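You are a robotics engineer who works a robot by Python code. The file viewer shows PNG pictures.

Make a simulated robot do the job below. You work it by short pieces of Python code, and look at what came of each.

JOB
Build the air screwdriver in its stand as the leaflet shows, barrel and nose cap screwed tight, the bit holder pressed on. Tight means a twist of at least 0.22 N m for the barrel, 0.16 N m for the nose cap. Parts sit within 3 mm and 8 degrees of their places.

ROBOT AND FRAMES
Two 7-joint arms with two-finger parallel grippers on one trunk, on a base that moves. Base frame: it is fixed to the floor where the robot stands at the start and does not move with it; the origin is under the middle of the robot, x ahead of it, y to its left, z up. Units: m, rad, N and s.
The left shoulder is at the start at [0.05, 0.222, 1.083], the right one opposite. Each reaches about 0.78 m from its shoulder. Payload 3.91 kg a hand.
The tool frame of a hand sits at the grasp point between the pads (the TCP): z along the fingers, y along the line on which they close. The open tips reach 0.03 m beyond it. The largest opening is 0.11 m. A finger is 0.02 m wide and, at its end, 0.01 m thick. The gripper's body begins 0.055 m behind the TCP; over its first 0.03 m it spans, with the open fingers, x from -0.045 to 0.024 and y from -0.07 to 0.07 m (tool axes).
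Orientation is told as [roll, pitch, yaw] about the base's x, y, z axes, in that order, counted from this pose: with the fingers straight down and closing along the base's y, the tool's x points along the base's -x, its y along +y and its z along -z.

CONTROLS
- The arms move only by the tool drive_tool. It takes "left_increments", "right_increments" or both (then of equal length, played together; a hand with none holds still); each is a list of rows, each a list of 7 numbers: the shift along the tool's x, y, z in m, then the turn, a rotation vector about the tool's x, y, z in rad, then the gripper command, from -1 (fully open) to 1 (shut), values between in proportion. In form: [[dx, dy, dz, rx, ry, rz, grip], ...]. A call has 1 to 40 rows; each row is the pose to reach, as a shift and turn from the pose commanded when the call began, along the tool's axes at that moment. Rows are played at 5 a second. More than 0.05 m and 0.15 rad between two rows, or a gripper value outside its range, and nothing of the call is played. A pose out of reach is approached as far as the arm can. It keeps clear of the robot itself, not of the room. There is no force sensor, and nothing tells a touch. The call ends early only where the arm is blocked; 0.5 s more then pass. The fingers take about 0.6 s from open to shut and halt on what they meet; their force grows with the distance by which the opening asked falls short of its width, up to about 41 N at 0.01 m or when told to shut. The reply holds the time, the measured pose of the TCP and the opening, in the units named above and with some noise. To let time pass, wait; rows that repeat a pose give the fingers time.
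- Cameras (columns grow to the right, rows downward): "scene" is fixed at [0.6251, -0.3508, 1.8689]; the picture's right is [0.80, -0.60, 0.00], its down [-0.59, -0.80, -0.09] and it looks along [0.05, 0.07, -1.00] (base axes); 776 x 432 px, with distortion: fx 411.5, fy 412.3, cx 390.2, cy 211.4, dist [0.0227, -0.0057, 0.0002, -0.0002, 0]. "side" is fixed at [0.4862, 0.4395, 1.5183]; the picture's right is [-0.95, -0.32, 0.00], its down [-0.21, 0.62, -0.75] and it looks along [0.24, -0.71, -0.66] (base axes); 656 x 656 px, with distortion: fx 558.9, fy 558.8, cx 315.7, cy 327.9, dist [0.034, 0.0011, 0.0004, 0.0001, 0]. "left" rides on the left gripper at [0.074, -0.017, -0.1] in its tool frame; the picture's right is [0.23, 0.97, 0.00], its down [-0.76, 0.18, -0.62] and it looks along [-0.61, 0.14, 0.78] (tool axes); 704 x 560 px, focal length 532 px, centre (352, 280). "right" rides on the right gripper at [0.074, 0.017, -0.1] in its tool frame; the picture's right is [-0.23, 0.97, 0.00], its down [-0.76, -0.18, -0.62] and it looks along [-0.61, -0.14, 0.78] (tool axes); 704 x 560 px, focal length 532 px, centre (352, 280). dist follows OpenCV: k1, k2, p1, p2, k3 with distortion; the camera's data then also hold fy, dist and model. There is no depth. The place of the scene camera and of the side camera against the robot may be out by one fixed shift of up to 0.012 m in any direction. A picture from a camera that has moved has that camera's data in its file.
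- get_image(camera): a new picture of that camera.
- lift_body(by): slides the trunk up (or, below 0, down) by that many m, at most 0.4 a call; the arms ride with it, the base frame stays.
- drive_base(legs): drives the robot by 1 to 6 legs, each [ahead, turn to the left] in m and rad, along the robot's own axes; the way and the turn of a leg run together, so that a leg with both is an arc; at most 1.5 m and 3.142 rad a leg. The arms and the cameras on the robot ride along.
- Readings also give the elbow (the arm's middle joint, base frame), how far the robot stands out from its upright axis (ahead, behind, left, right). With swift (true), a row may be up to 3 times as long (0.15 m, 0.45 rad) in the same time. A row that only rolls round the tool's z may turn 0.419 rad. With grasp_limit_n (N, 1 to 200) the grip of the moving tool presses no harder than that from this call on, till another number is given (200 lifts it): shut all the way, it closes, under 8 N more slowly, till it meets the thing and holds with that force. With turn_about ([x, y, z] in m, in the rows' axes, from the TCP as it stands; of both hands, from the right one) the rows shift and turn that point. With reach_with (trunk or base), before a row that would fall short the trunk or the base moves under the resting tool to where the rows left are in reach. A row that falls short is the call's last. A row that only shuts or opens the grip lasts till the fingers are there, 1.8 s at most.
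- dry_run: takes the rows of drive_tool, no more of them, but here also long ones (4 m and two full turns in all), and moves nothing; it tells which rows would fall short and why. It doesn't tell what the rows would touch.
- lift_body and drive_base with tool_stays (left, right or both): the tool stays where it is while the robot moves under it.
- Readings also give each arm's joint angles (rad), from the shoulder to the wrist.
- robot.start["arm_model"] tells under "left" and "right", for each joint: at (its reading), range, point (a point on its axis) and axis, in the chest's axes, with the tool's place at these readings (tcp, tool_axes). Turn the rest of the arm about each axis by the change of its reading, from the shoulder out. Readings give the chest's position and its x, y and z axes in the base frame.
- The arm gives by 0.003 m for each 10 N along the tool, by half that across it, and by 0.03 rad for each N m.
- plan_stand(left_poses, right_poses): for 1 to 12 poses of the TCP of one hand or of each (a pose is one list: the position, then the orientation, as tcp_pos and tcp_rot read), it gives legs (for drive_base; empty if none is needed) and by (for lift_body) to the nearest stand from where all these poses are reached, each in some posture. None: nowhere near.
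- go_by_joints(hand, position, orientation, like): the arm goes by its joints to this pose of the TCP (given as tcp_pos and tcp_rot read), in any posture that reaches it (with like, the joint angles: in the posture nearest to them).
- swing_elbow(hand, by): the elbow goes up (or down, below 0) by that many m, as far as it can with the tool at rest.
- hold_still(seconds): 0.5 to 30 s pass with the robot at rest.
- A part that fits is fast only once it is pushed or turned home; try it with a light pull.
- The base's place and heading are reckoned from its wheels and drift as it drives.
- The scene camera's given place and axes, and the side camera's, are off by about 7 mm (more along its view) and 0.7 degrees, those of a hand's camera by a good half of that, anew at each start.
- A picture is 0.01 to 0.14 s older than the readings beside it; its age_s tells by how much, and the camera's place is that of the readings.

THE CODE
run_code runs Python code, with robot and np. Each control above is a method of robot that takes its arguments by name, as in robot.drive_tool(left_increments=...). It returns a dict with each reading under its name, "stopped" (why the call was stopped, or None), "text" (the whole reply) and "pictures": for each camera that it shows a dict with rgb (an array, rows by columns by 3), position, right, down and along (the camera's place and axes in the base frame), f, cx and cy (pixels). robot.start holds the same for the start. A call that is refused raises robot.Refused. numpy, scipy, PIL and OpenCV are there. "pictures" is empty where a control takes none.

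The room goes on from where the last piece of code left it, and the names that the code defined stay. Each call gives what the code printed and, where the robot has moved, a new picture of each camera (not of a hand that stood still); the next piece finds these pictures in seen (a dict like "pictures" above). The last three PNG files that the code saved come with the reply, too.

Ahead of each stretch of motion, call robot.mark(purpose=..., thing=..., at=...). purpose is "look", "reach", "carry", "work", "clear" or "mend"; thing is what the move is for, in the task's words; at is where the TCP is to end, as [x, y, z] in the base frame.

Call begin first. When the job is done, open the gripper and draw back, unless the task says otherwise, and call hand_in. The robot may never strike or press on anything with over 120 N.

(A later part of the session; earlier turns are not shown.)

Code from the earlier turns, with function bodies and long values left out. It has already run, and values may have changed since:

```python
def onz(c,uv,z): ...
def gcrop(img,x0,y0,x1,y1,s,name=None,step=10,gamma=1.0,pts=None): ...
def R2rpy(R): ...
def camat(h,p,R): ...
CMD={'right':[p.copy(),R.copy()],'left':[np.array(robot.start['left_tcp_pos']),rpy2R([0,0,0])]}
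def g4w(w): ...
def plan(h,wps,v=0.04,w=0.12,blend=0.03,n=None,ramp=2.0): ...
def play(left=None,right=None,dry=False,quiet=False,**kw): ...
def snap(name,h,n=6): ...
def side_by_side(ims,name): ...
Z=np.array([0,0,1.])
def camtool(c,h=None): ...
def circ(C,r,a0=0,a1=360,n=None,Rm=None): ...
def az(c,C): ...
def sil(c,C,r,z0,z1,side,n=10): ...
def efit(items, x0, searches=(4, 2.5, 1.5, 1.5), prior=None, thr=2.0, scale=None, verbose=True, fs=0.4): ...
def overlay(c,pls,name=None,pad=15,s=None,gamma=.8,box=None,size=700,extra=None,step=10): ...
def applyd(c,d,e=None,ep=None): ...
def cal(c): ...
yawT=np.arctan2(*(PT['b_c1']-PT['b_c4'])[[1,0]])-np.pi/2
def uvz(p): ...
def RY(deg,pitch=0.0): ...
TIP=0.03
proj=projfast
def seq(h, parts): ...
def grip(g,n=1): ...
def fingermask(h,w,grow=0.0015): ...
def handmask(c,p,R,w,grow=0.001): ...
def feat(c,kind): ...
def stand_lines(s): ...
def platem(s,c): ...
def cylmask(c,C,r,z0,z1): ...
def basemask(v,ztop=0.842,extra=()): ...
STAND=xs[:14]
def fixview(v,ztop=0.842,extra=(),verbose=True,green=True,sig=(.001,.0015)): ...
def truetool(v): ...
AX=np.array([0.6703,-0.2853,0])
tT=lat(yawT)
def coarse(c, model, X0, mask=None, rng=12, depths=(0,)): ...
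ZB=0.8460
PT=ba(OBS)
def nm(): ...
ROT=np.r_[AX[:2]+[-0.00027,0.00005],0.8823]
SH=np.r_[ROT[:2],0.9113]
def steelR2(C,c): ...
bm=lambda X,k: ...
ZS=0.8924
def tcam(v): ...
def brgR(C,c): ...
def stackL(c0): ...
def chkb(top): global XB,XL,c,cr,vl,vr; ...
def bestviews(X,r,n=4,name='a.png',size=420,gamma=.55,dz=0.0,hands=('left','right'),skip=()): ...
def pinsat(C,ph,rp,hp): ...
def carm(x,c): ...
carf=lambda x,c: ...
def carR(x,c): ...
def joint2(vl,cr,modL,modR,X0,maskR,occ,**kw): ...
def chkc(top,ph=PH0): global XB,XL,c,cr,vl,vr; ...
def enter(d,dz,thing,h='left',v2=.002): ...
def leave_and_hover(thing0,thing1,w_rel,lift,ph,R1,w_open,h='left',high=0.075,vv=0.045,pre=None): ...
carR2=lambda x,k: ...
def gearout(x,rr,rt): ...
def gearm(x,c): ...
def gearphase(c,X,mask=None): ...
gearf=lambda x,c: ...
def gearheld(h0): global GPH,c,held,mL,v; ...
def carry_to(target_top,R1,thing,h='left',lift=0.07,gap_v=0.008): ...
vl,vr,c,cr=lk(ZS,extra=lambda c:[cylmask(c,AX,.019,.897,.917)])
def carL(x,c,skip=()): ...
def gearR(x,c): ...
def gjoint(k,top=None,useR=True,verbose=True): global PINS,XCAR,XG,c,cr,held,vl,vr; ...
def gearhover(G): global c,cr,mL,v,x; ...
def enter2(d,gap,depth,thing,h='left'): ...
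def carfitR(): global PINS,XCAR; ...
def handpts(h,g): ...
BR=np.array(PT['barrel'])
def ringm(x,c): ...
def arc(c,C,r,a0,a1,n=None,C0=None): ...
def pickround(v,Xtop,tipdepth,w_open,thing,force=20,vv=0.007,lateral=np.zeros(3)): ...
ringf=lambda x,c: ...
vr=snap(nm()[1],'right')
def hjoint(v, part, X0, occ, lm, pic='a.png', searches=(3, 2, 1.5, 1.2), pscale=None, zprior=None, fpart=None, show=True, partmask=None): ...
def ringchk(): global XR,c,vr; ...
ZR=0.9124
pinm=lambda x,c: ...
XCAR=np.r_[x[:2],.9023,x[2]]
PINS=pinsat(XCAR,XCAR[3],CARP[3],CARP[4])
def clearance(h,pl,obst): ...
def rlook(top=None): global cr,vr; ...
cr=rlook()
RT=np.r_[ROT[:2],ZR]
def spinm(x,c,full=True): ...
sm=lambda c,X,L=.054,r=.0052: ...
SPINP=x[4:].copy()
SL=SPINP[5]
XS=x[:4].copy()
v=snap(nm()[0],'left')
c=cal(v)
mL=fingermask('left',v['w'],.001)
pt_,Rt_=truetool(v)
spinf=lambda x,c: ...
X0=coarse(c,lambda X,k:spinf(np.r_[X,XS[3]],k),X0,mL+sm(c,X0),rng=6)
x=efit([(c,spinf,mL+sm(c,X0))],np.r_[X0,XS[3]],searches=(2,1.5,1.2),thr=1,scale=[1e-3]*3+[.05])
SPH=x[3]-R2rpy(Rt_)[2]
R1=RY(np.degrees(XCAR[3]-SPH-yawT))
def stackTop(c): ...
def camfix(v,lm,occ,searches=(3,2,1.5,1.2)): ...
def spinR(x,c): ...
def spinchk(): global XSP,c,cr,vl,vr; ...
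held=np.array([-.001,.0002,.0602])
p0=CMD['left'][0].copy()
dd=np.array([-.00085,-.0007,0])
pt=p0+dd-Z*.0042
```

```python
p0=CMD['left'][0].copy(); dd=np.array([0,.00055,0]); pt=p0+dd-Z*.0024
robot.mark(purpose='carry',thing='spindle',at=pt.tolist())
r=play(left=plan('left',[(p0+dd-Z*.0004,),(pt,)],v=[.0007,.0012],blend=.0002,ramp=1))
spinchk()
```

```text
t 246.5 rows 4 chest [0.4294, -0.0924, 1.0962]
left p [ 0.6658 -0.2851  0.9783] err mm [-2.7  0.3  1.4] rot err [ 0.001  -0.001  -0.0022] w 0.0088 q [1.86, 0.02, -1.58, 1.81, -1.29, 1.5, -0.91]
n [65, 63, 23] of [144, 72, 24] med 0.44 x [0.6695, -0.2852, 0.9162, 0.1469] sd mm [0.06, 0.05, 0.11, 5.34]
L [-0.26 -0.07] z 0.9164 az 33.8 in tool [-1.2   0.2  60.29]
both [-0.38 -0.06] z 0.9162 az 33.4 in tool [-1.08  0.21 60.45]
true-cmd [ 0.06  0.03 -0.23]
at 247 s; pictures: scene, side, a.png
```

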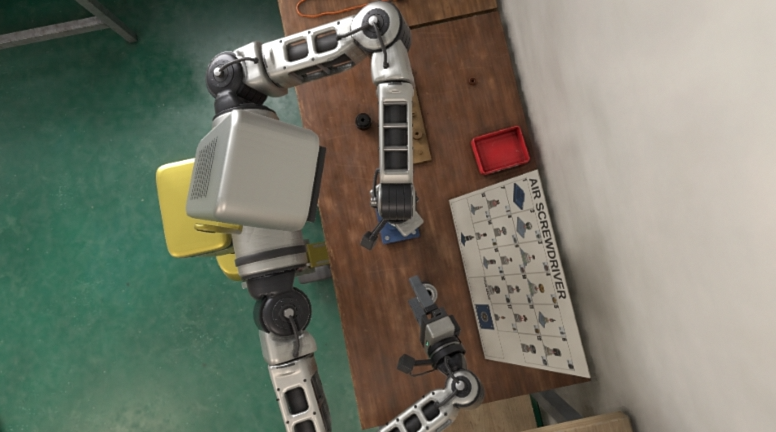

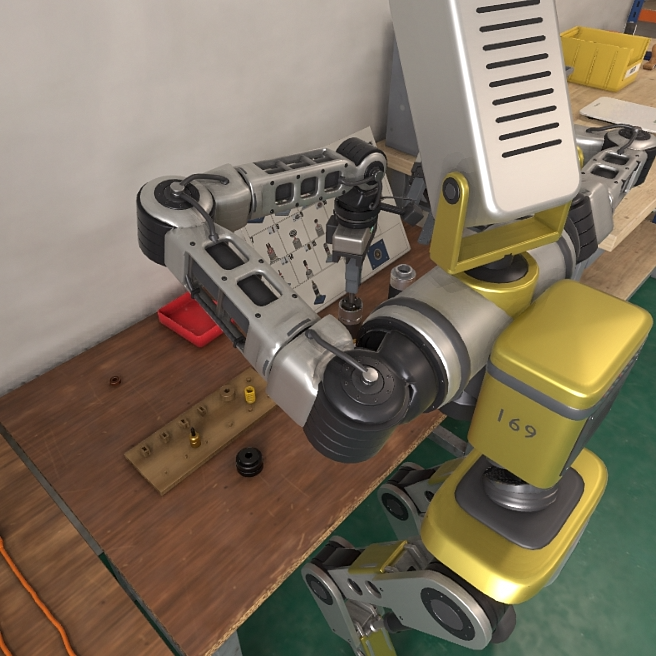

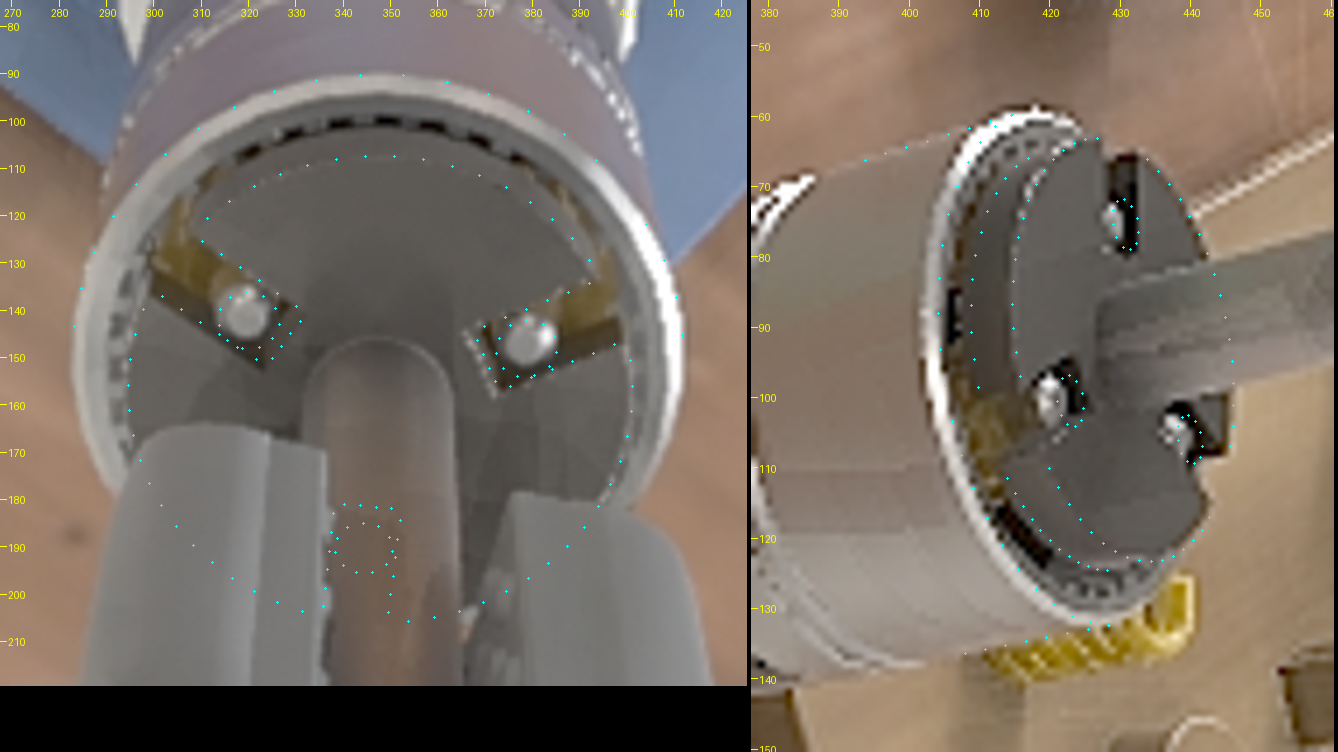

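```python
R1=RY(20); SPG=np.array(PT['spring']); ph=SPG+Z*(0.008+TIP)
h='left'; p0=CMD[h][0].copy(); g=g4w(.034)
pl=seq(h,[grip(g4w(.022),2),dict(wps=[(p0+Z*.048,),(np.r_[ph[:2]*.75+p0[:2]*.25,p0[2]+.02],R1,g),(ph+Z*0.04,R1,g),(ph,R1,g)],v=[0.02,.04,0.04,0.016],blend=0.015)])
print(len(pl),[clearance(h,[p],{'shaft':(AX,.005,.973)})['shaft'][0] for p in pl[1:12]])
robot.mark(purpose='clear',thing='spindle',at=(p0+Z*.048).tolist()); play(left=pl[:2],quiet=True)
robot.mark(purpose='reach',thing='spring',at=ph.tolist()); r=play(left=pl[2:])
v=snap(nm()[0],'left'); c=cal(v); vr=snap(nm()[1],'right')
def stackTopR(c):
    return [arc(c,RT,.0202,-80,80),arc(c,np.r_[AX[:2],ZB],.021,-75,75)]+[sil(c,AX,.021,ZB+.004,ROT[2]-.002,s,12) for s in(1,-1)]+[sil(c,ROT,.0209,ZS+.003,ZR-.002,s,8) for s in(1,-1)]
cr,LR=camfix(vr,stackTopR,lambda k:[])
shm=lambda x,k:[sil(k,x,.005,x[2]+.004,x[2]+.050,s,20) for s in(1,-1)]
xs=efit([(cr,spinR,[cylmask(cr,XSP,.0056,XSP[2],XSP[2]+SL)]),(cr,shm)],XSP,searches=(2,1.5,1.2),thr=1,scale=[1e-3]*3+[.05],prior=lambda x:[(x[:2]-ROT[:2])@tT[:2]/.0002*.4]); print((xs[:2]-ROT[:2])*1000,xs[2])
overlay(cr,spinR(xs,cr)+shm(xs,cr)+[circ(xs[:3]+Z*SL,.004)]+LR[:1]+[circ(P,.002,n=12) for P in PINS],'a.png',gamma=.6,size=1100)
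U=proj(c,SPG); gcrop(c['rgb'],U[0]-60,U[1]-85,U[0]+60,U[1]+50,7,'b.png',gamma=.8)
```

```text
16 [0.0061, 0.0061, 0.0061, 0.0139, 0.0168, 0.0398, 0.0753, 0.1066, 0.1012, 0.1, 0.1004]
t 250.6 rows 14 chest [0.4297, -0.0915, 1.0995]
left p [ 0.8033 -0.1403  0.8335] err mm [-3.   0.7 -1.5] rot err [ 0.003  -0.0003 -0.0016] w 0.0339 q [1.54, 0.65, -1.8, 2.06, -1.71, 1.37, -1.37]
n [61, 40] of [72, 40] med 0.31 x [0.6695, -0.285, 0.9161, 0.1294] sd mm [0.12, 0.17, 0.15, 138.44]
[-0.52332119  0.20029591] 0.9160844361240831
at 251 s; pictures: scene, left, side, a.png, b.png
```

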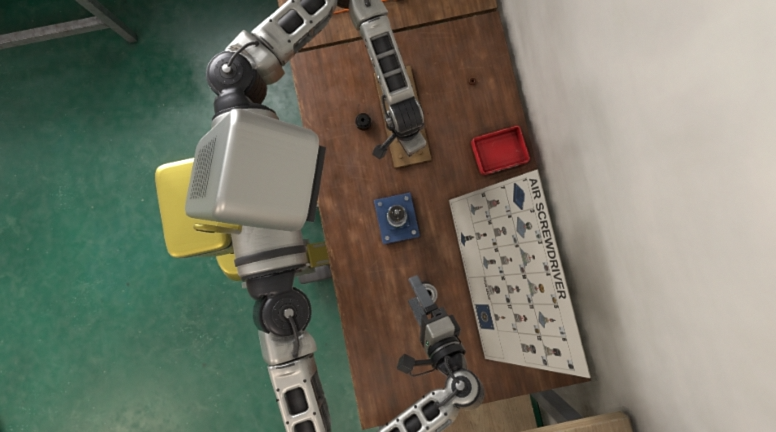

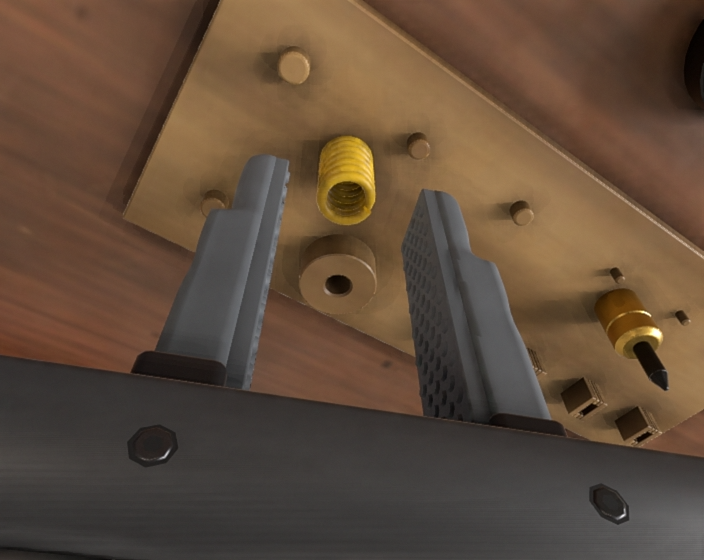

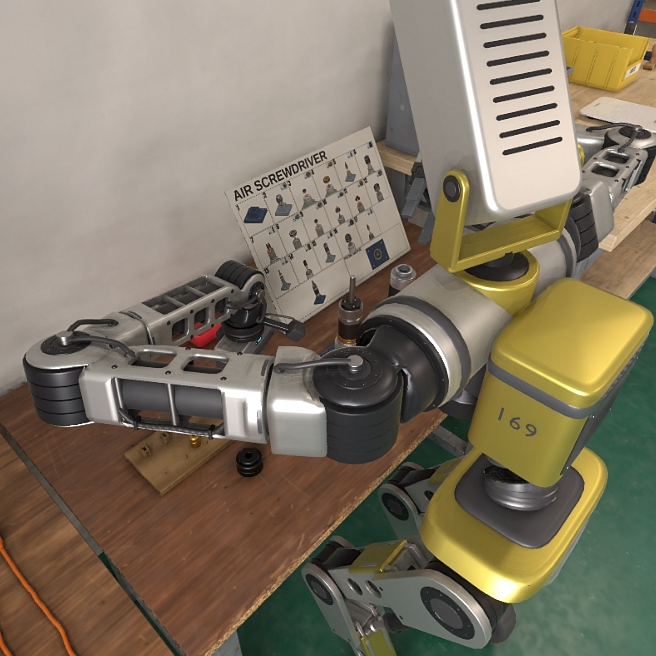

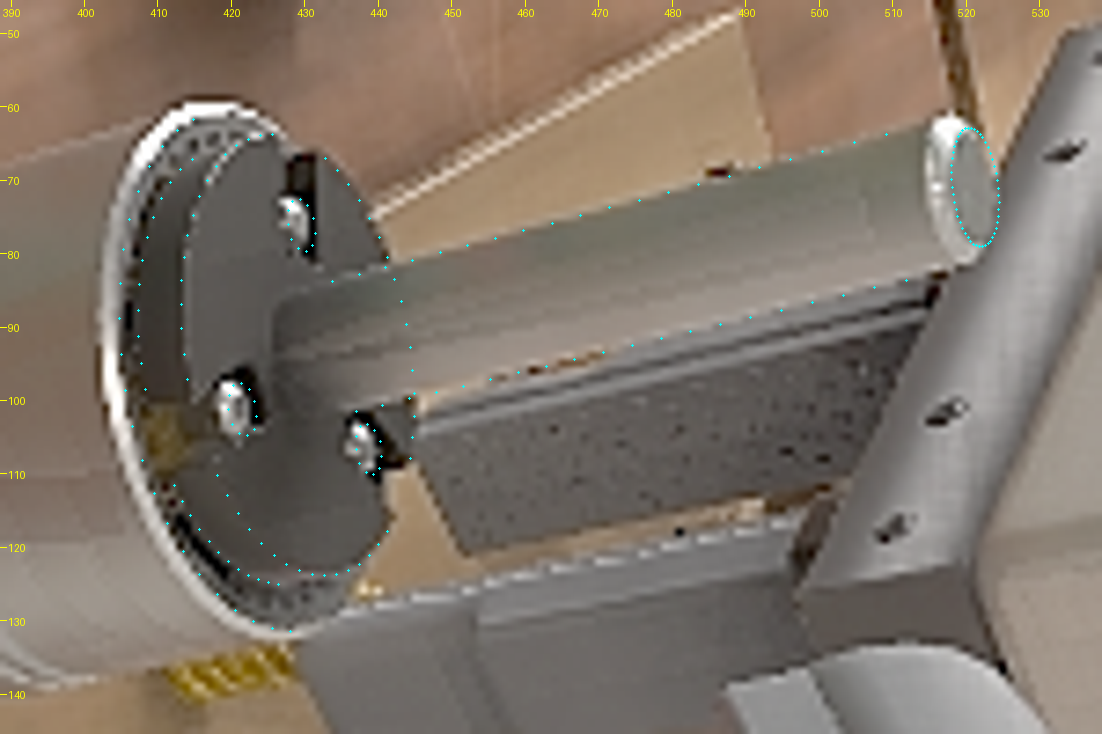

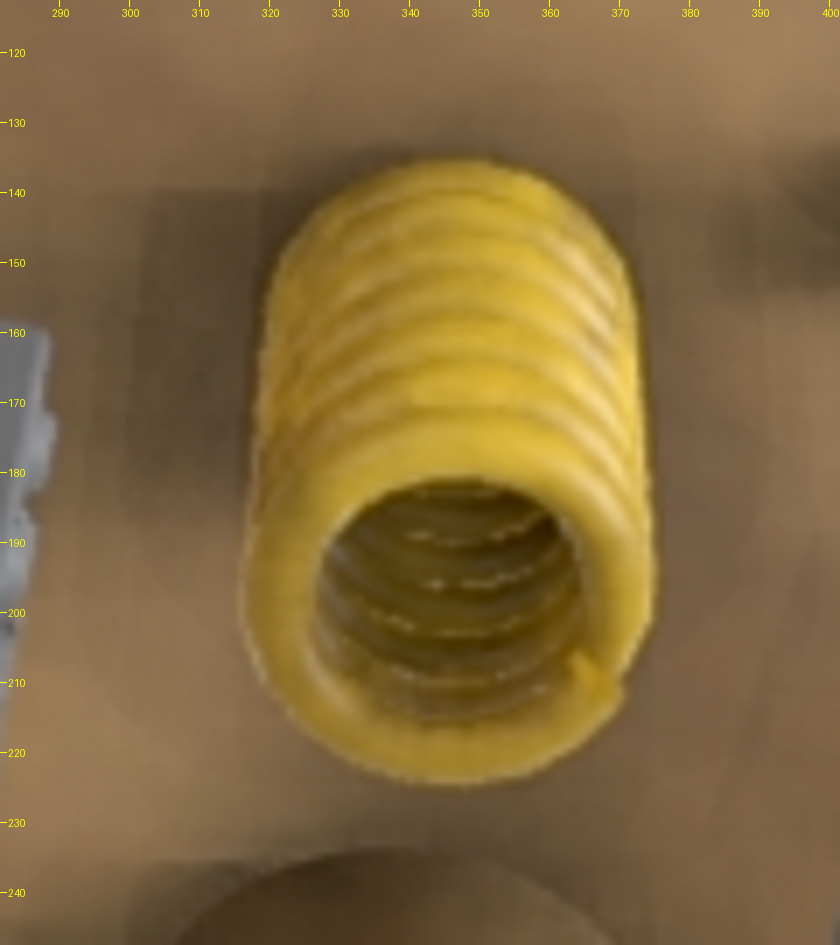

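```python
SPT=np.r_[xs[:2],0.9722]
def sprm(x,c):
    C=np.array(x[:3]); H,ro,ri=x[3:6]
    return [sil(c,C,ro,C[2]-H+.003,C[2]-.003,s,12) for s in(1,-1)]+[arc(c,C-Z*(H-.001),ro,-65,65),arc(c,C-Z*.0012,ro,135,245),arc(c,C-Z*.002,ri,-60,60)]
mL=fingermask('left',v['w'],.001)
Xi=onz(c,np.array([345.5,201.]),.7975)
x=efit([(feat(c,'brass'),sprm,mL)],np.r_[Xi,.028,.0084,.0056],searches=(3,2,1.5,1.2),thr=1,prior=lambda x:[(x[2]-x[3]-.7696)*1e4])
pt_,Rt_=truetool(v); print('tool',Rt_.T@(x[:3]-pt_)*1000,uvz(x[:3]))
overlay(c,sprm(x,c),'a.png',gamma=.8,size=800)
```

```text
n [72] of [74] med 0.21 x [0.8069, -0.1397, 0.7968, 0.0272, 0.0086, 0.0052] sd mm [0.07, 0.03, 0.18, 0.18, 0.03, 0.06]
tool [-2.45881412  0.36342649 37.31372485] [0.7903 0.2144 0.7968]
at 251 s; pictures: a.png
```

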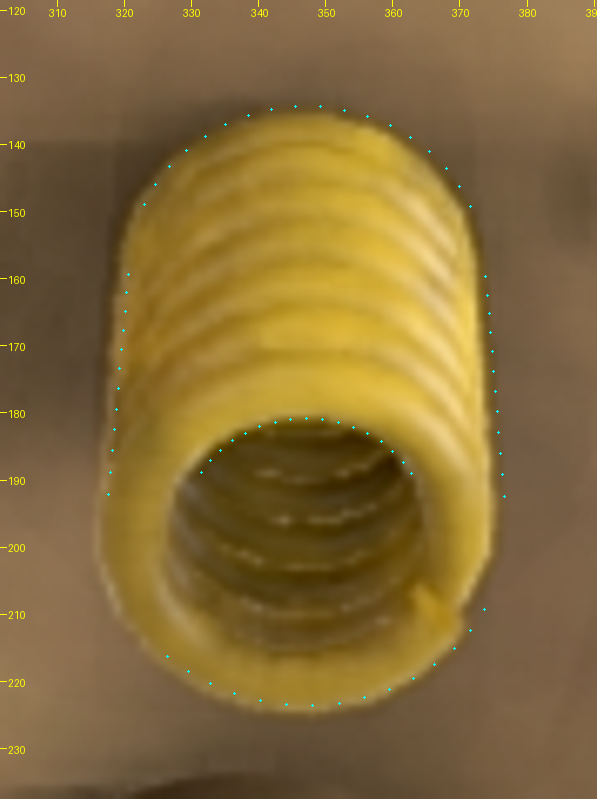

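```python
x=efit([(c,sprm,mL)],x,searches=(2,1.5,1.2),thr=1,prior=lambda x:[(x[2]-x[3]-.7696)*1e4]); SPRP=x[3:].copy()
r=pickround(v,x[:3],0.013,0.026,'spring',force=10)
v=snap(nm()[0],'left'); c=cal(v); mL=fingermask('left',v['w'],.0008); pt_,Rt_=truetool(v)
sprf=lambda x,c: sprm(np.r_[x[:3],SPRP],c)
X0=coarse(c,sprf,pt_+Rt_@np.array([0,0,.017]),mL,rng=6,depths=(-.002,0,.002))
x=efit([(c,sprf,mL)],X0,searches=(2,1.5,1.2),thr=1); held=Rt_.T@(x-pt_); print('held',held*1000)
overlay(c,sprf(x,c),'a.png',gamma=.8,size=800,pad=25)
```

```text
n [72] of [74] med 0.2 x [0.8074, -0.1401, 0.7966, 0.027, 0.0086, 0.0055] sd mm [0.07, 0.03, 0.17, 0.16, 0.03, 0.06]
shift [  3.   -0.2 -20.5]
t 252.9 rows 7 chest [0.4297, -0.0915, 1.0995]
left p [ 0.8071 -0.1408  0.814 ] err mm [-0.3 -0.7  0.4] rot err [ 0.0048 -0.0024 -0.0016] w 0.0163 q [1.5, 0.65, -1.82, 2.02, -1.76, 1.34, -1.39]
n [48] of [74] med 0.16 x [0.8068, -0.1406, 0.7973] sd mm [0.15, 0.05, 0.26]
held [ 1.85727664  0.11728113 16.60632848]
at 253 s; pictures: scene, left, side, a.png
```

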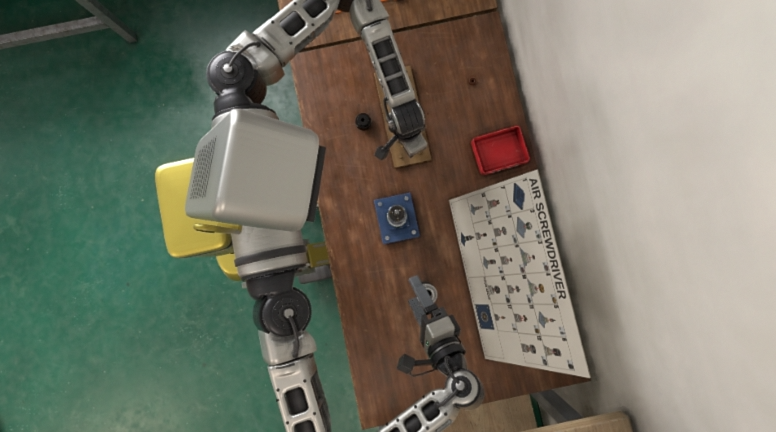

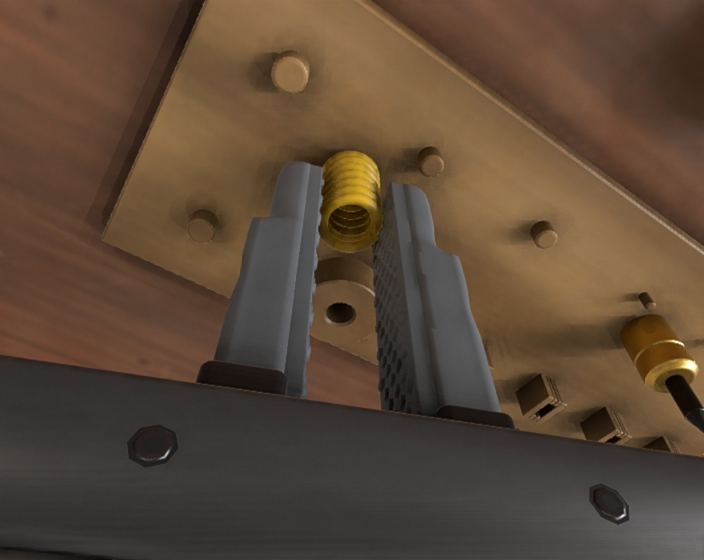

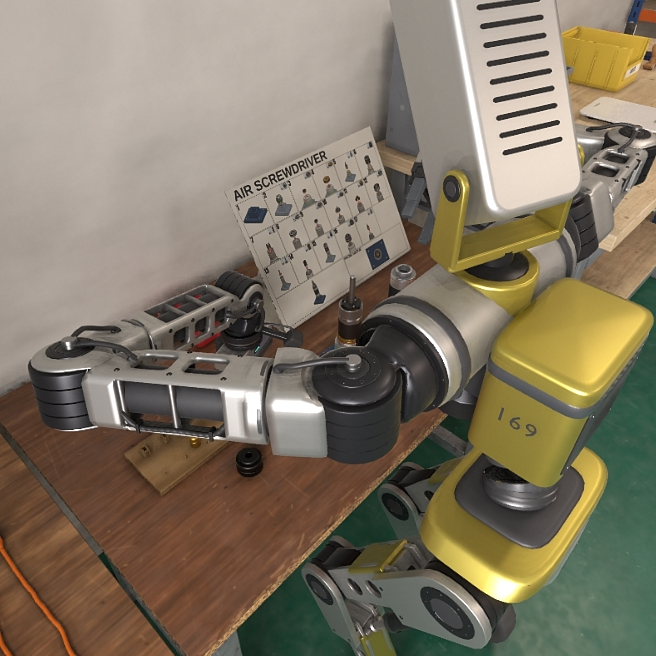

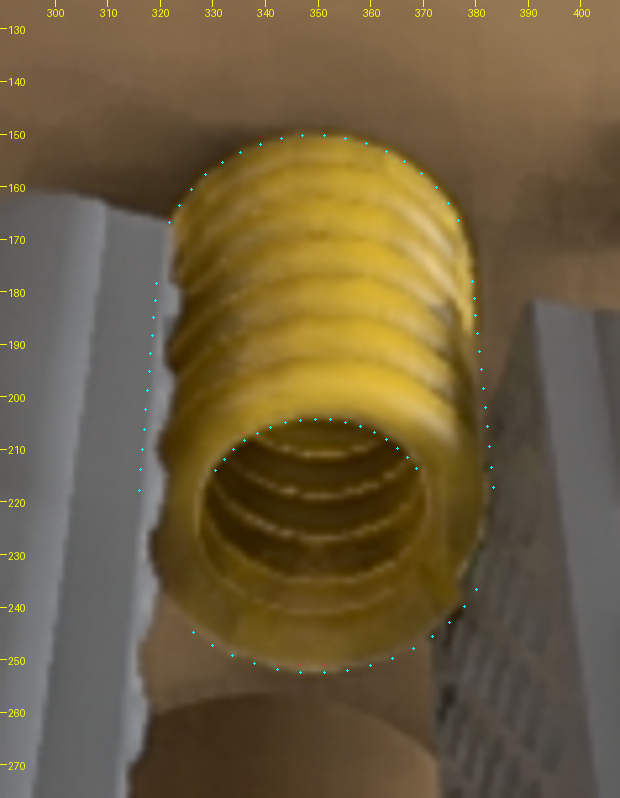

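```python
SPH_=SPRP[0]
r=carry_to(SPT+Z*(.0045+SPH_),RY(20),'spring',lift=0.09)
def sprR(x,c):
    C=np.array(x[:3]); H,ro,ri=SPRP
    return [sil(c,C,ro-.0002,C[2]-H+.002,C[2]-.002,s,24) for s in(1,-1)]+[arc(c,C-Z*(H-.001),ro,-65,65)]
def shaftLM(c): return [sil(c,SPT,.005,.925,.969,s,20) for s in(1,-1)]
def sprchk():
    global vl,vr,c,cr,XSP
    nl,nr=nm(); vl=snap(nl,'left'); vr=snap(nr,'right'); p,R=camtool(vl); X=p+R@held
    occ=lambda k:[cylmask(k,X,.010,X[2]-SPH_-.001,X[2]+.001)]
    c,L=camfix(vl,lambda k:stackTop(k)+[arc(k,np.r_[SPT[:2],.9163],.017,-40,40)],occ); pt_,Rt_=truetool(vl); X=pt_+Rt_@held
    cr,LR=camfix(vr,lambda k:stackTopR(k)+shaftLM(k),lambda k:occ(k)+handmask(k,pt_,Rt_,vl['w']))
    mL=fingermask('left',vl['w'],.0008); mR=handmask(cr,pt_,Rt_,vl['w'])
    xl=efit([(c,sprf,mL)],X,searches=(2,1.5,1.2),thr=1,verbose=False)
    XSP=efit([(c,sprf,mL),(cr,sprR,mR)],xl,searches=(2,1.5,1.2),thr=1)
    for nme,q in(('held',X),('L',xl),('both',XSP)): print(nme,((q[:2]-SPT[:2])*1000).round(2),'bottom z',(q[2]-SPH_).round(4),'in tool',(Rt_.T@(q[:3]-pt_)*1000).round(2))
    print('true-cmd',((pt_-vl['cmd'][0])*1000).round(2))
    side_by_side([overlay(c,sprf(XSP,c)+L[:1]+shaftLM(c)+[circ(SPT,.004)],gamma=.65,size=750),overlay(cr,sprR(XSP,cr)+shaftLM(cr)+[circ(SPT,.004)],gamma=.65,size=900)],'a.png')
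sprchk()
```

```text
t 256.1 rows 14 chest [0.4303, -0.0928, 1.1077]
left p [ 0.6697 -0.2856  1.0196] err mm [-1.6 -0.3 -0.7] rot err [ 0.0048 -0.0024 -0.0016] w 0.0165 q [1.88, 0.03, -1.5, 1.77, -1.25, 1.59, -1.04]
n [48, 32] of [74, 66] med 0.36 x [0.6711, -0.2851, 1.0005] sd mm [0.09, 0.05, 0.13]
held [ 0.38 -0.21] bottom z 0.976 in tool [ 1.86  0.12 16.61]
L [ 1.18 -0.1 ] bottom z 0.9742 in tool [ 1.08  0.29 18.39]
both [ 1.6  -0.01] bottom z 0.9735 in tool [ 0.67  0.43 19.02]
true-cmd [ 0.38 -0.24 -0.75]
at 256 s; pictures: scene, left, side, a.png
```

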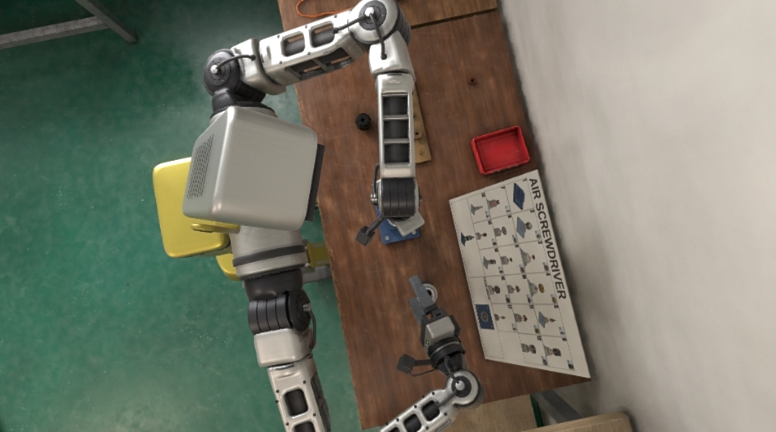

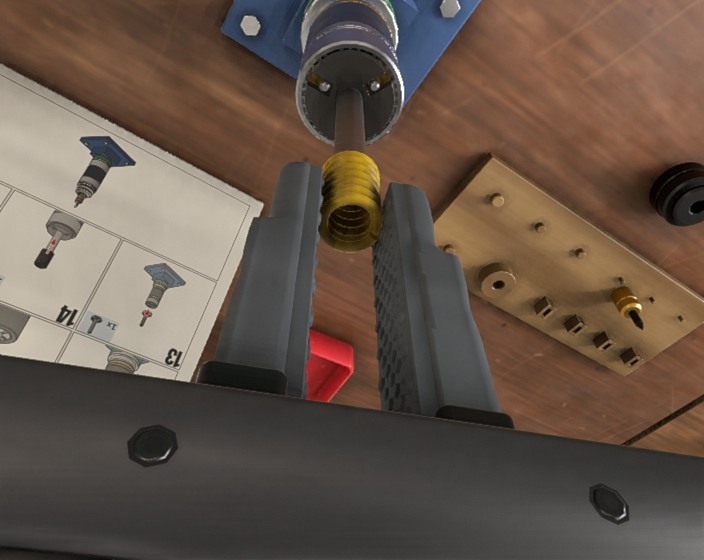

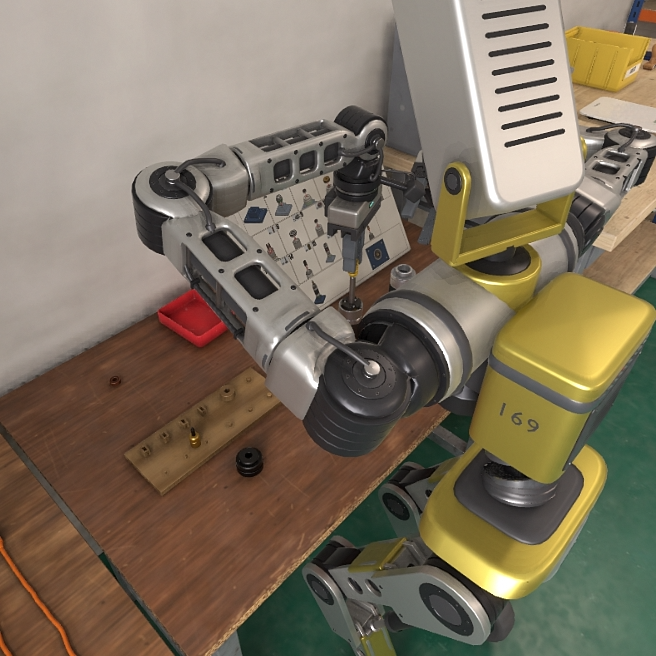

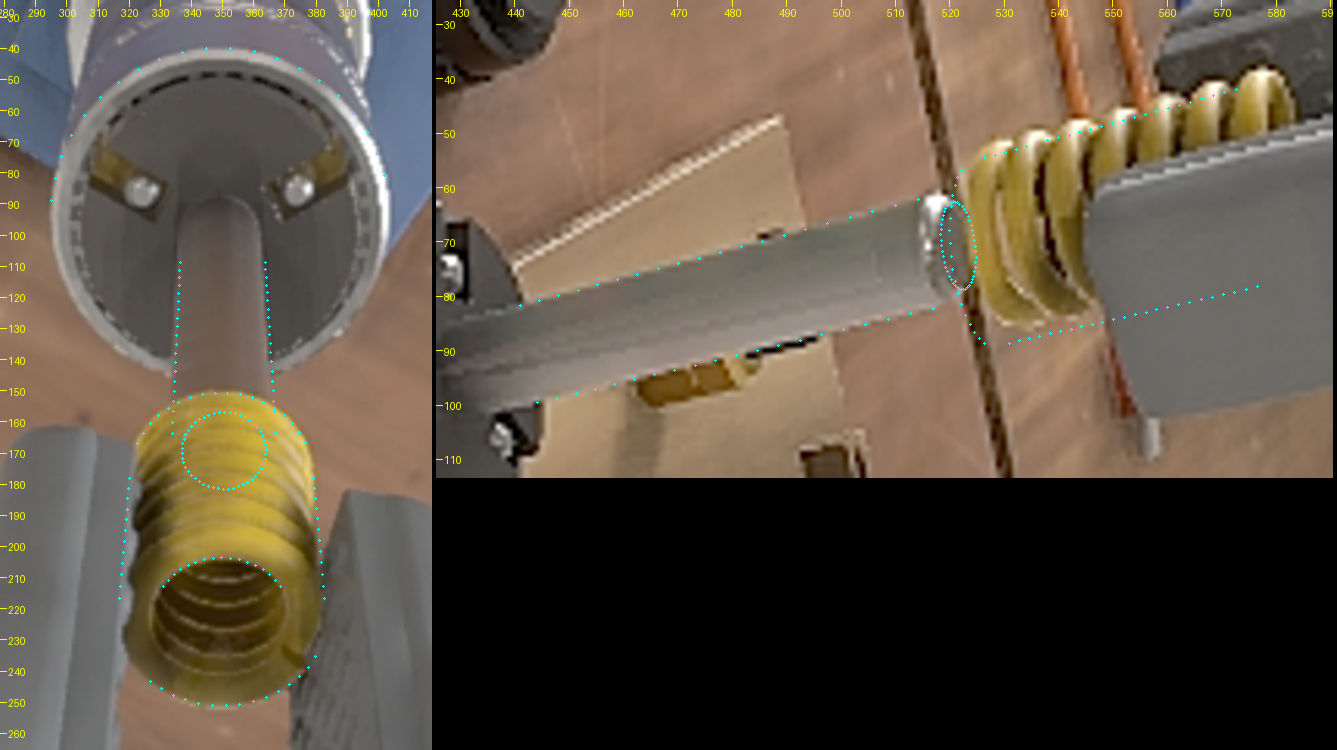

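```python
held=np.array([.0014,.0002,.0176])
r=enter2([-.0007,.0003],.003,.005,'spring')
def sprR(x,c):
    C=np.array(x[:3]); H,ro,ri=SPRP
    return [sil(c,C,ro-.0004,C[2]-H+.002,C[2]-.002,s,24) for s in(1,-1)]
sprchk()
```

```text
t 257.8 rows 7 chest [0.4303, -0.0928, 1.1077]
left p [ 0.6689 -0.285   1.0126] err mm [-1.7  0.   0.3] rot err [ 0.0048 -0.0024 -0.0016] w 0.0165 q [1.87, 0.03, -1.51, 1.78, -1.26, 1.58, -1.03]
n [48, 15] of [74, 48] med 0.31 x [0.6698, -0.2849, 0.9926] sd mm [0.11, 0.06, 0.18]
held [-0.21 -0.01] bottom z 0.9667 in tool [ 1.4  0.2 17.6]
L [0.26 0.13] bottom z 0.9657 in tool [ 0.94  0.38 18.6 ]
both [0.32 0.15] bottom z 0.9656 in tool [ 0.88  0.4  18.7 ]
true-cmd [ 0.04 -0.37 -0.98]
at 258 s; pictures: scene, left, side, a.png
```

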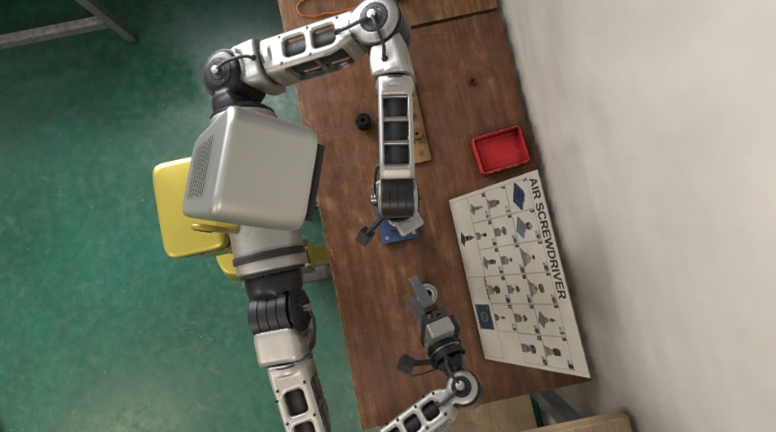

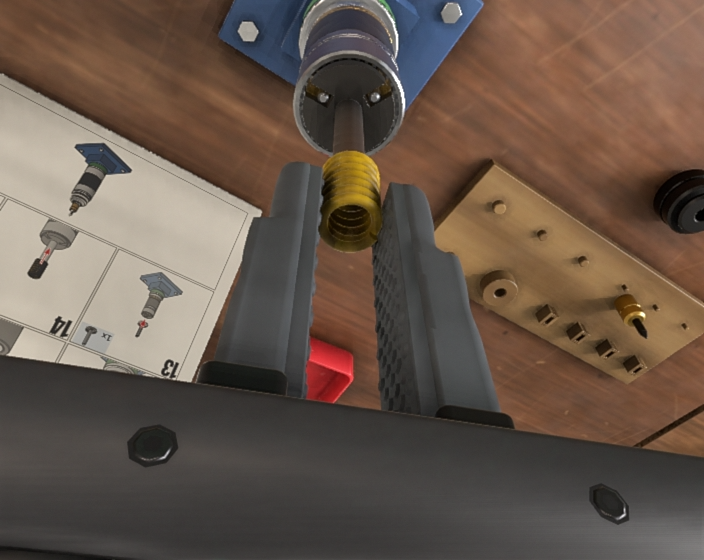

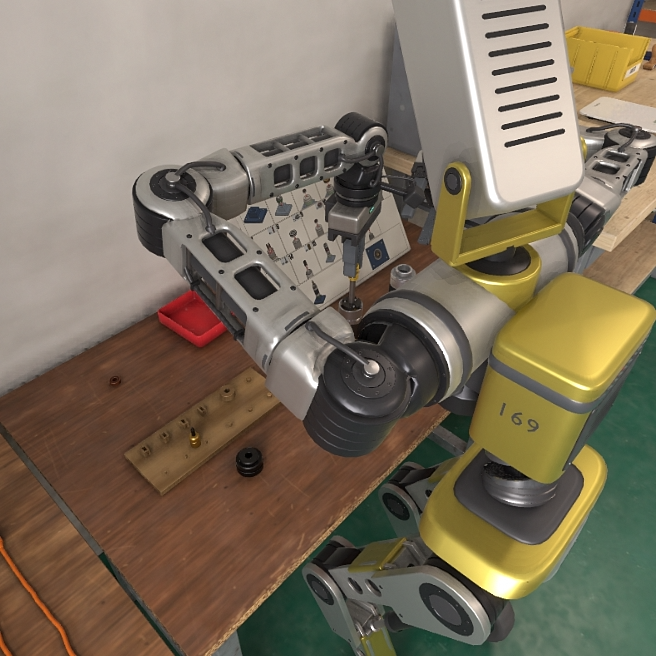

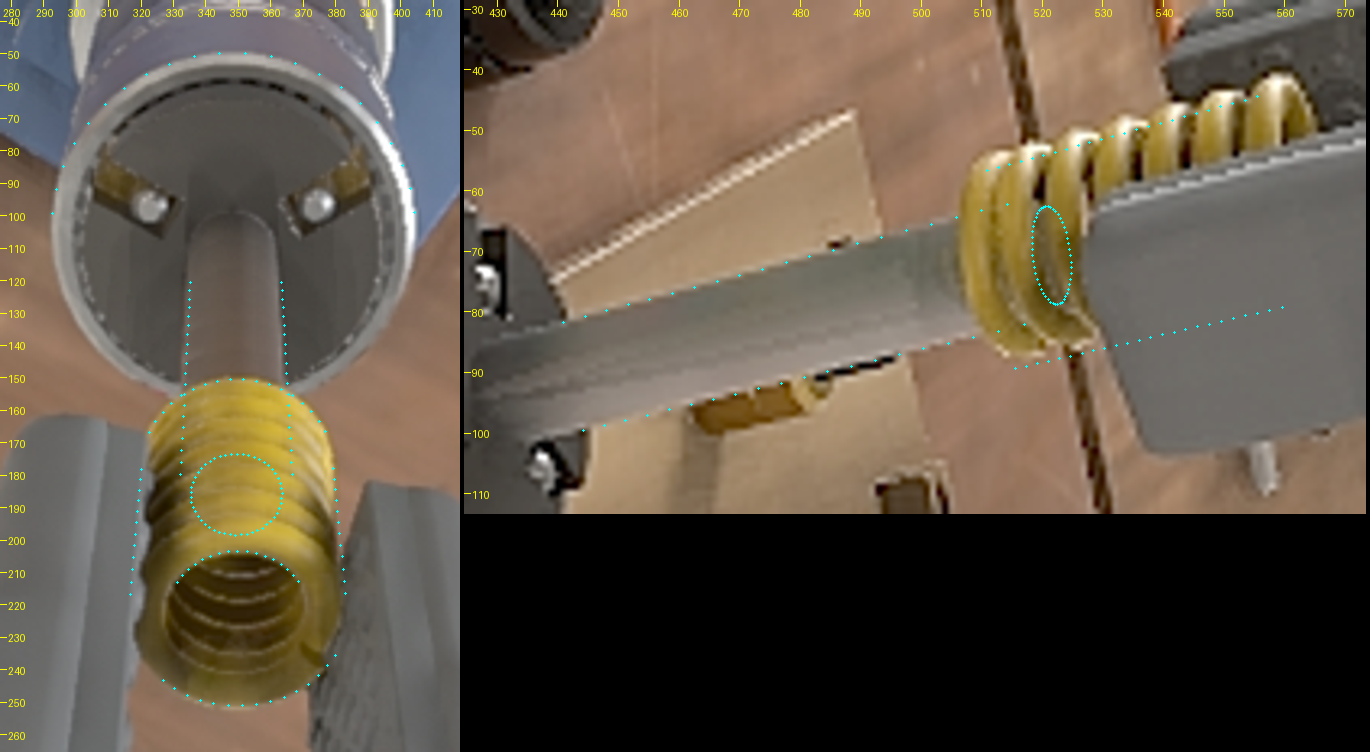

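```python
h='left'; p0=CMD[h][0].copy(); dd=np.array([.0003,0,0]); pt=p0+dd-Z*.0500
robot.mark(purpose='carry',thing='spring',at=pt.tolist())
r=play(left=plan(h,[(pt+Z*.006,),(pt,)],v=[.007,.003],blend=.001,ramp=2))
sprchk()
```

```text
t 260.2 rows 11 chest [0.4303, -0.0928, 1.1077]
left p [ 0.6691 -0.2832  0.963 ] err mm [-1.8  1.8  0.7] rot err [ 0.0048 -0.0024 -0.0016] w 0.0165 q [1.79, 0.03, -1.6, 1.82, -1.36, 1.5, -1.01]
n [41, 14] of [74, 48] med 0.2 x [0.6697, -0.2842, 0.9452] sd mm [0.11, 0.05, 0.23]
held [0.69 0.86] bottom z 0.9173 in tool [ 1.4  0.2 17.6]
L [0.36 0.85] bottom z 0.9178 in tool [ 1.73  0.16 17.09]
both [0.17 0.83] bottom z 0.9182 in tool [ 1.91  0.13 16.71]
true-cmd [ 0.62  0.48 -0.41]
at 260 s; pictures: scene, left, side, a.png
```

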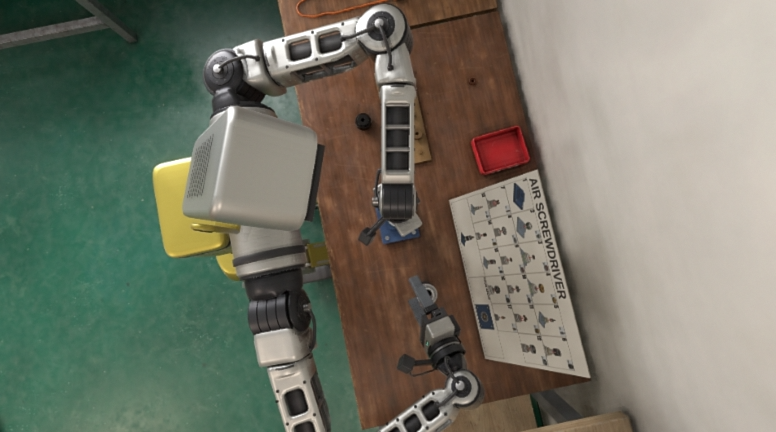

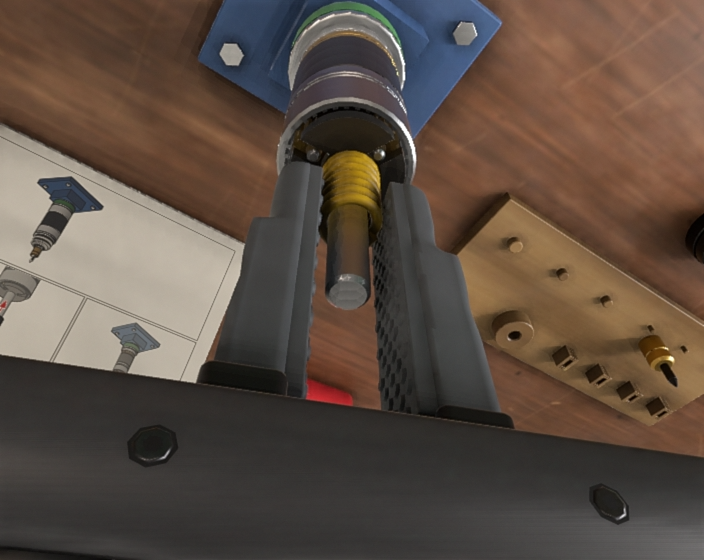

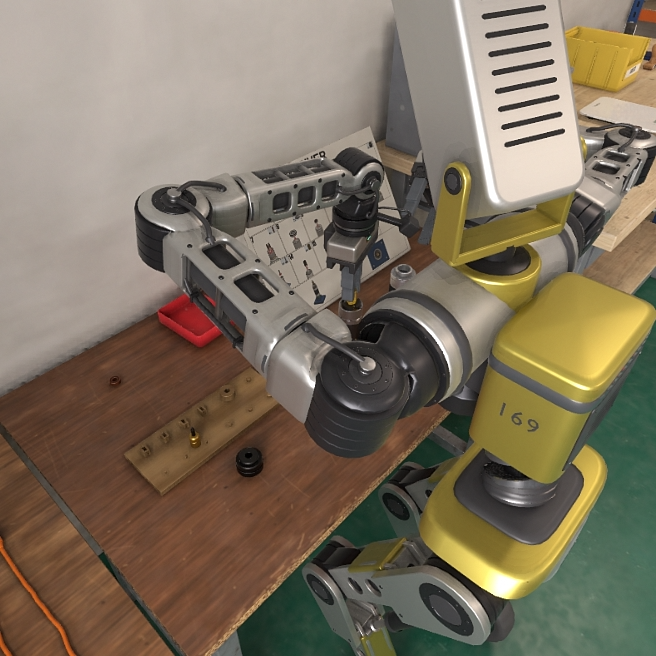

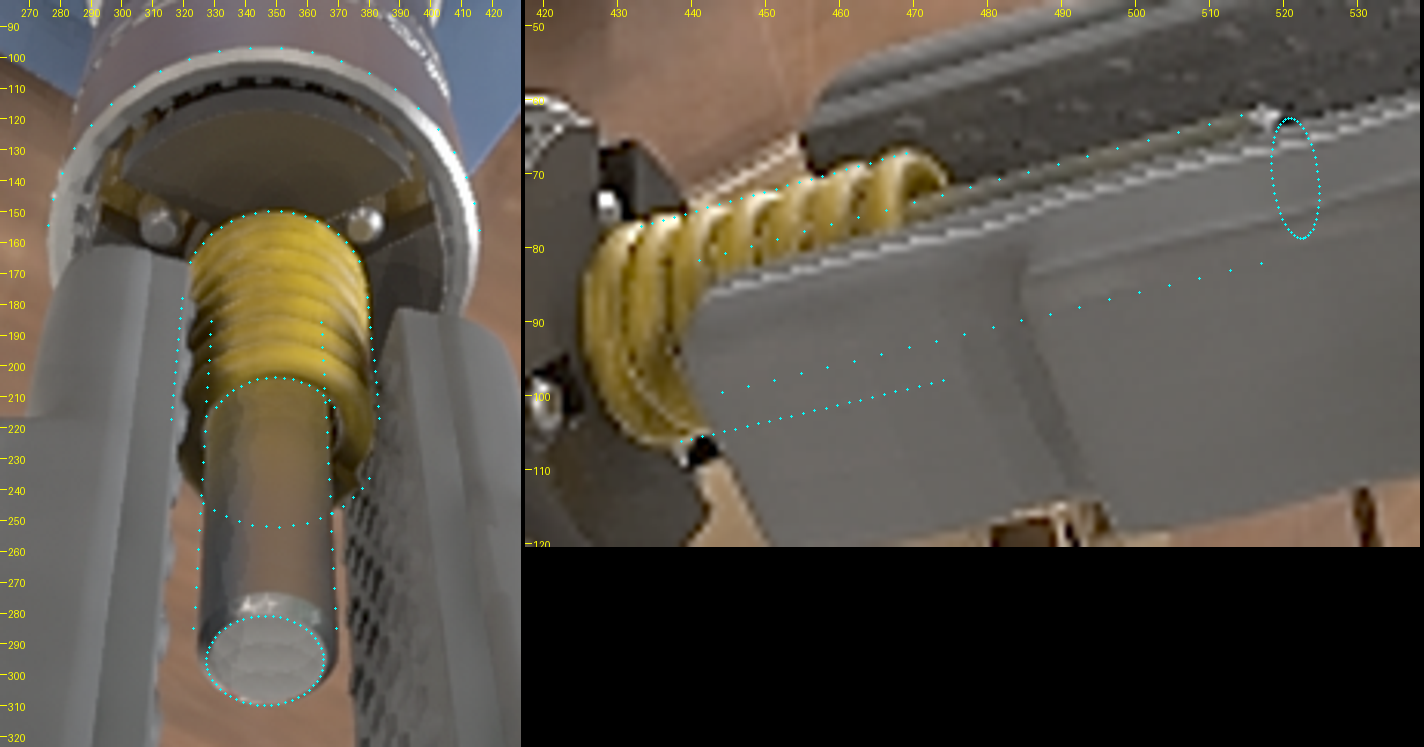

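```python
h='left'; p0,R0=CMD[h]; p0=p0.copy()
Mv=np.eye(3)-2*np.outer(tT,tT); poR,RoR=CMD['right']
pL=AX+Mv@(poR-AX)+tT*.012; RL=Mv@RoR@np.diag([1,-1,1.]); print(uvz(pL),R2rpy(RL))
ko=cal(dict(camat('left',pL,RL),hand='left'))
for z in(.775,.826,.912,.97,1.0): print(z,proj(ko,np.r_[AX[:2],z]).round(0))
p1=p0+np.array([-.0002,-.0006,-.0012]); g=g4w(.08)
pl=seq(h,[dict(wps=[(p1,)],v=.002,ramp=1),grip(g4w(.030),2),dict(wps=[(p1+Z*.062,),(pL,RL,g)],v=[.022,.04],w=.11,blend=.015)])
print(len(pl),[clearance(h,[p],{'shaft':(AX,.005,.973)})['shaft'][0] for p in pl[3:]]); play(left=pl,dry=True)
```

```text
[0.7335 0.2302 1.001 ] [-0.99987596  0.21758772 -0.57101041]
0.775 [420. 127.]
0.826 [371. 114.]
0.912 [264.  86.]
0.97 [166.  61.]
1.0 [103.  45.]
19 [0.0097, 0.0097, 0.0097, 0.0097, 0.0188, 0.0198, 0.0231, 0.0309, 0.0444, 0.0604, 0.078, 0.0963, 0.1154, 0.1351, 0.1505, 0.1558]
19 rows; every row is in reach
at 260 s; pictures: scene, side
```

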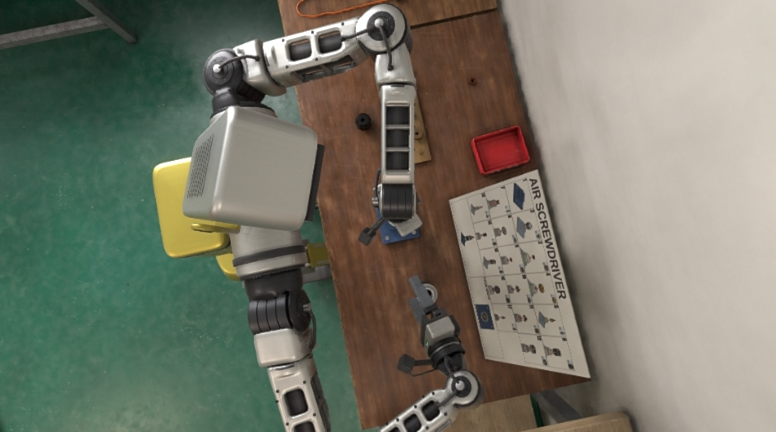

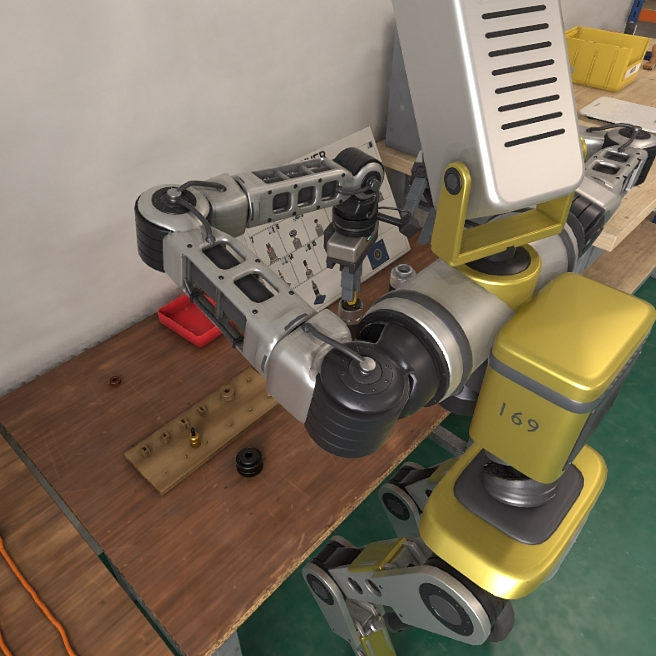

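```python
robot.mark(purpose='clear',thing='spring',at=pL.tolist())
r=play(left=pl)
nl,nr=nm(); vl=snap(nl,'left'); vr=snap(nr,'right')
cl_,LL=camfix(vl,lambda k:stackTop(k),lambda k:[]); cr,LR=camfix(vr,lambda k:stackTopR(k),lambda k:[])
shm2=lambda x,k:[sil(k,x,.005,.947,.969,s,14) for s in(1,-1)]+[circ(x[:3],.004,n=20)]
SPT=efit([(cl_,shm2),(cr,shm2)],SPT,searches=(2,1.5,1.2),thr=1); print((SPT-SH)*1000)
Xs=np.r_[SPT[:2],.9163+SPH_]
side_by_side([overlay(k,shm2(SPT,k)+sprm(np.r_[Xs,SPRP],k)+L,gamma=.65,size=900) for k,L in((cl_,LL),(cr,LR))],'a.png')
U=proj(cr,BR-Z*.04); gcrop(cr['rgb'],0,240,200,420,5,'b.png',gamma=.7)
```

```text
t 264.7 rows 19 chest [0.4294, -0.0906, 1.1039]
left p [ 0.7603 -0.1016  1.0006] err mm [-1.8 -0.1 -0.4] rot err [-0.001  -0.0013 -0.001 ] w 0.0788 q [1.17, 1.24, -1.13, 2.19, -0.78, 1.12, -2.41]
n [41, 48] of [48, 48] med 0.23 x [0.6693, -0.2854, 0.972] sd mm [0.08, 0.16, 0.09]
[-0.73367846 -0.11403782 60.69804674]
at 265 s; pictures: scene, left, side, a.png, b.png
```

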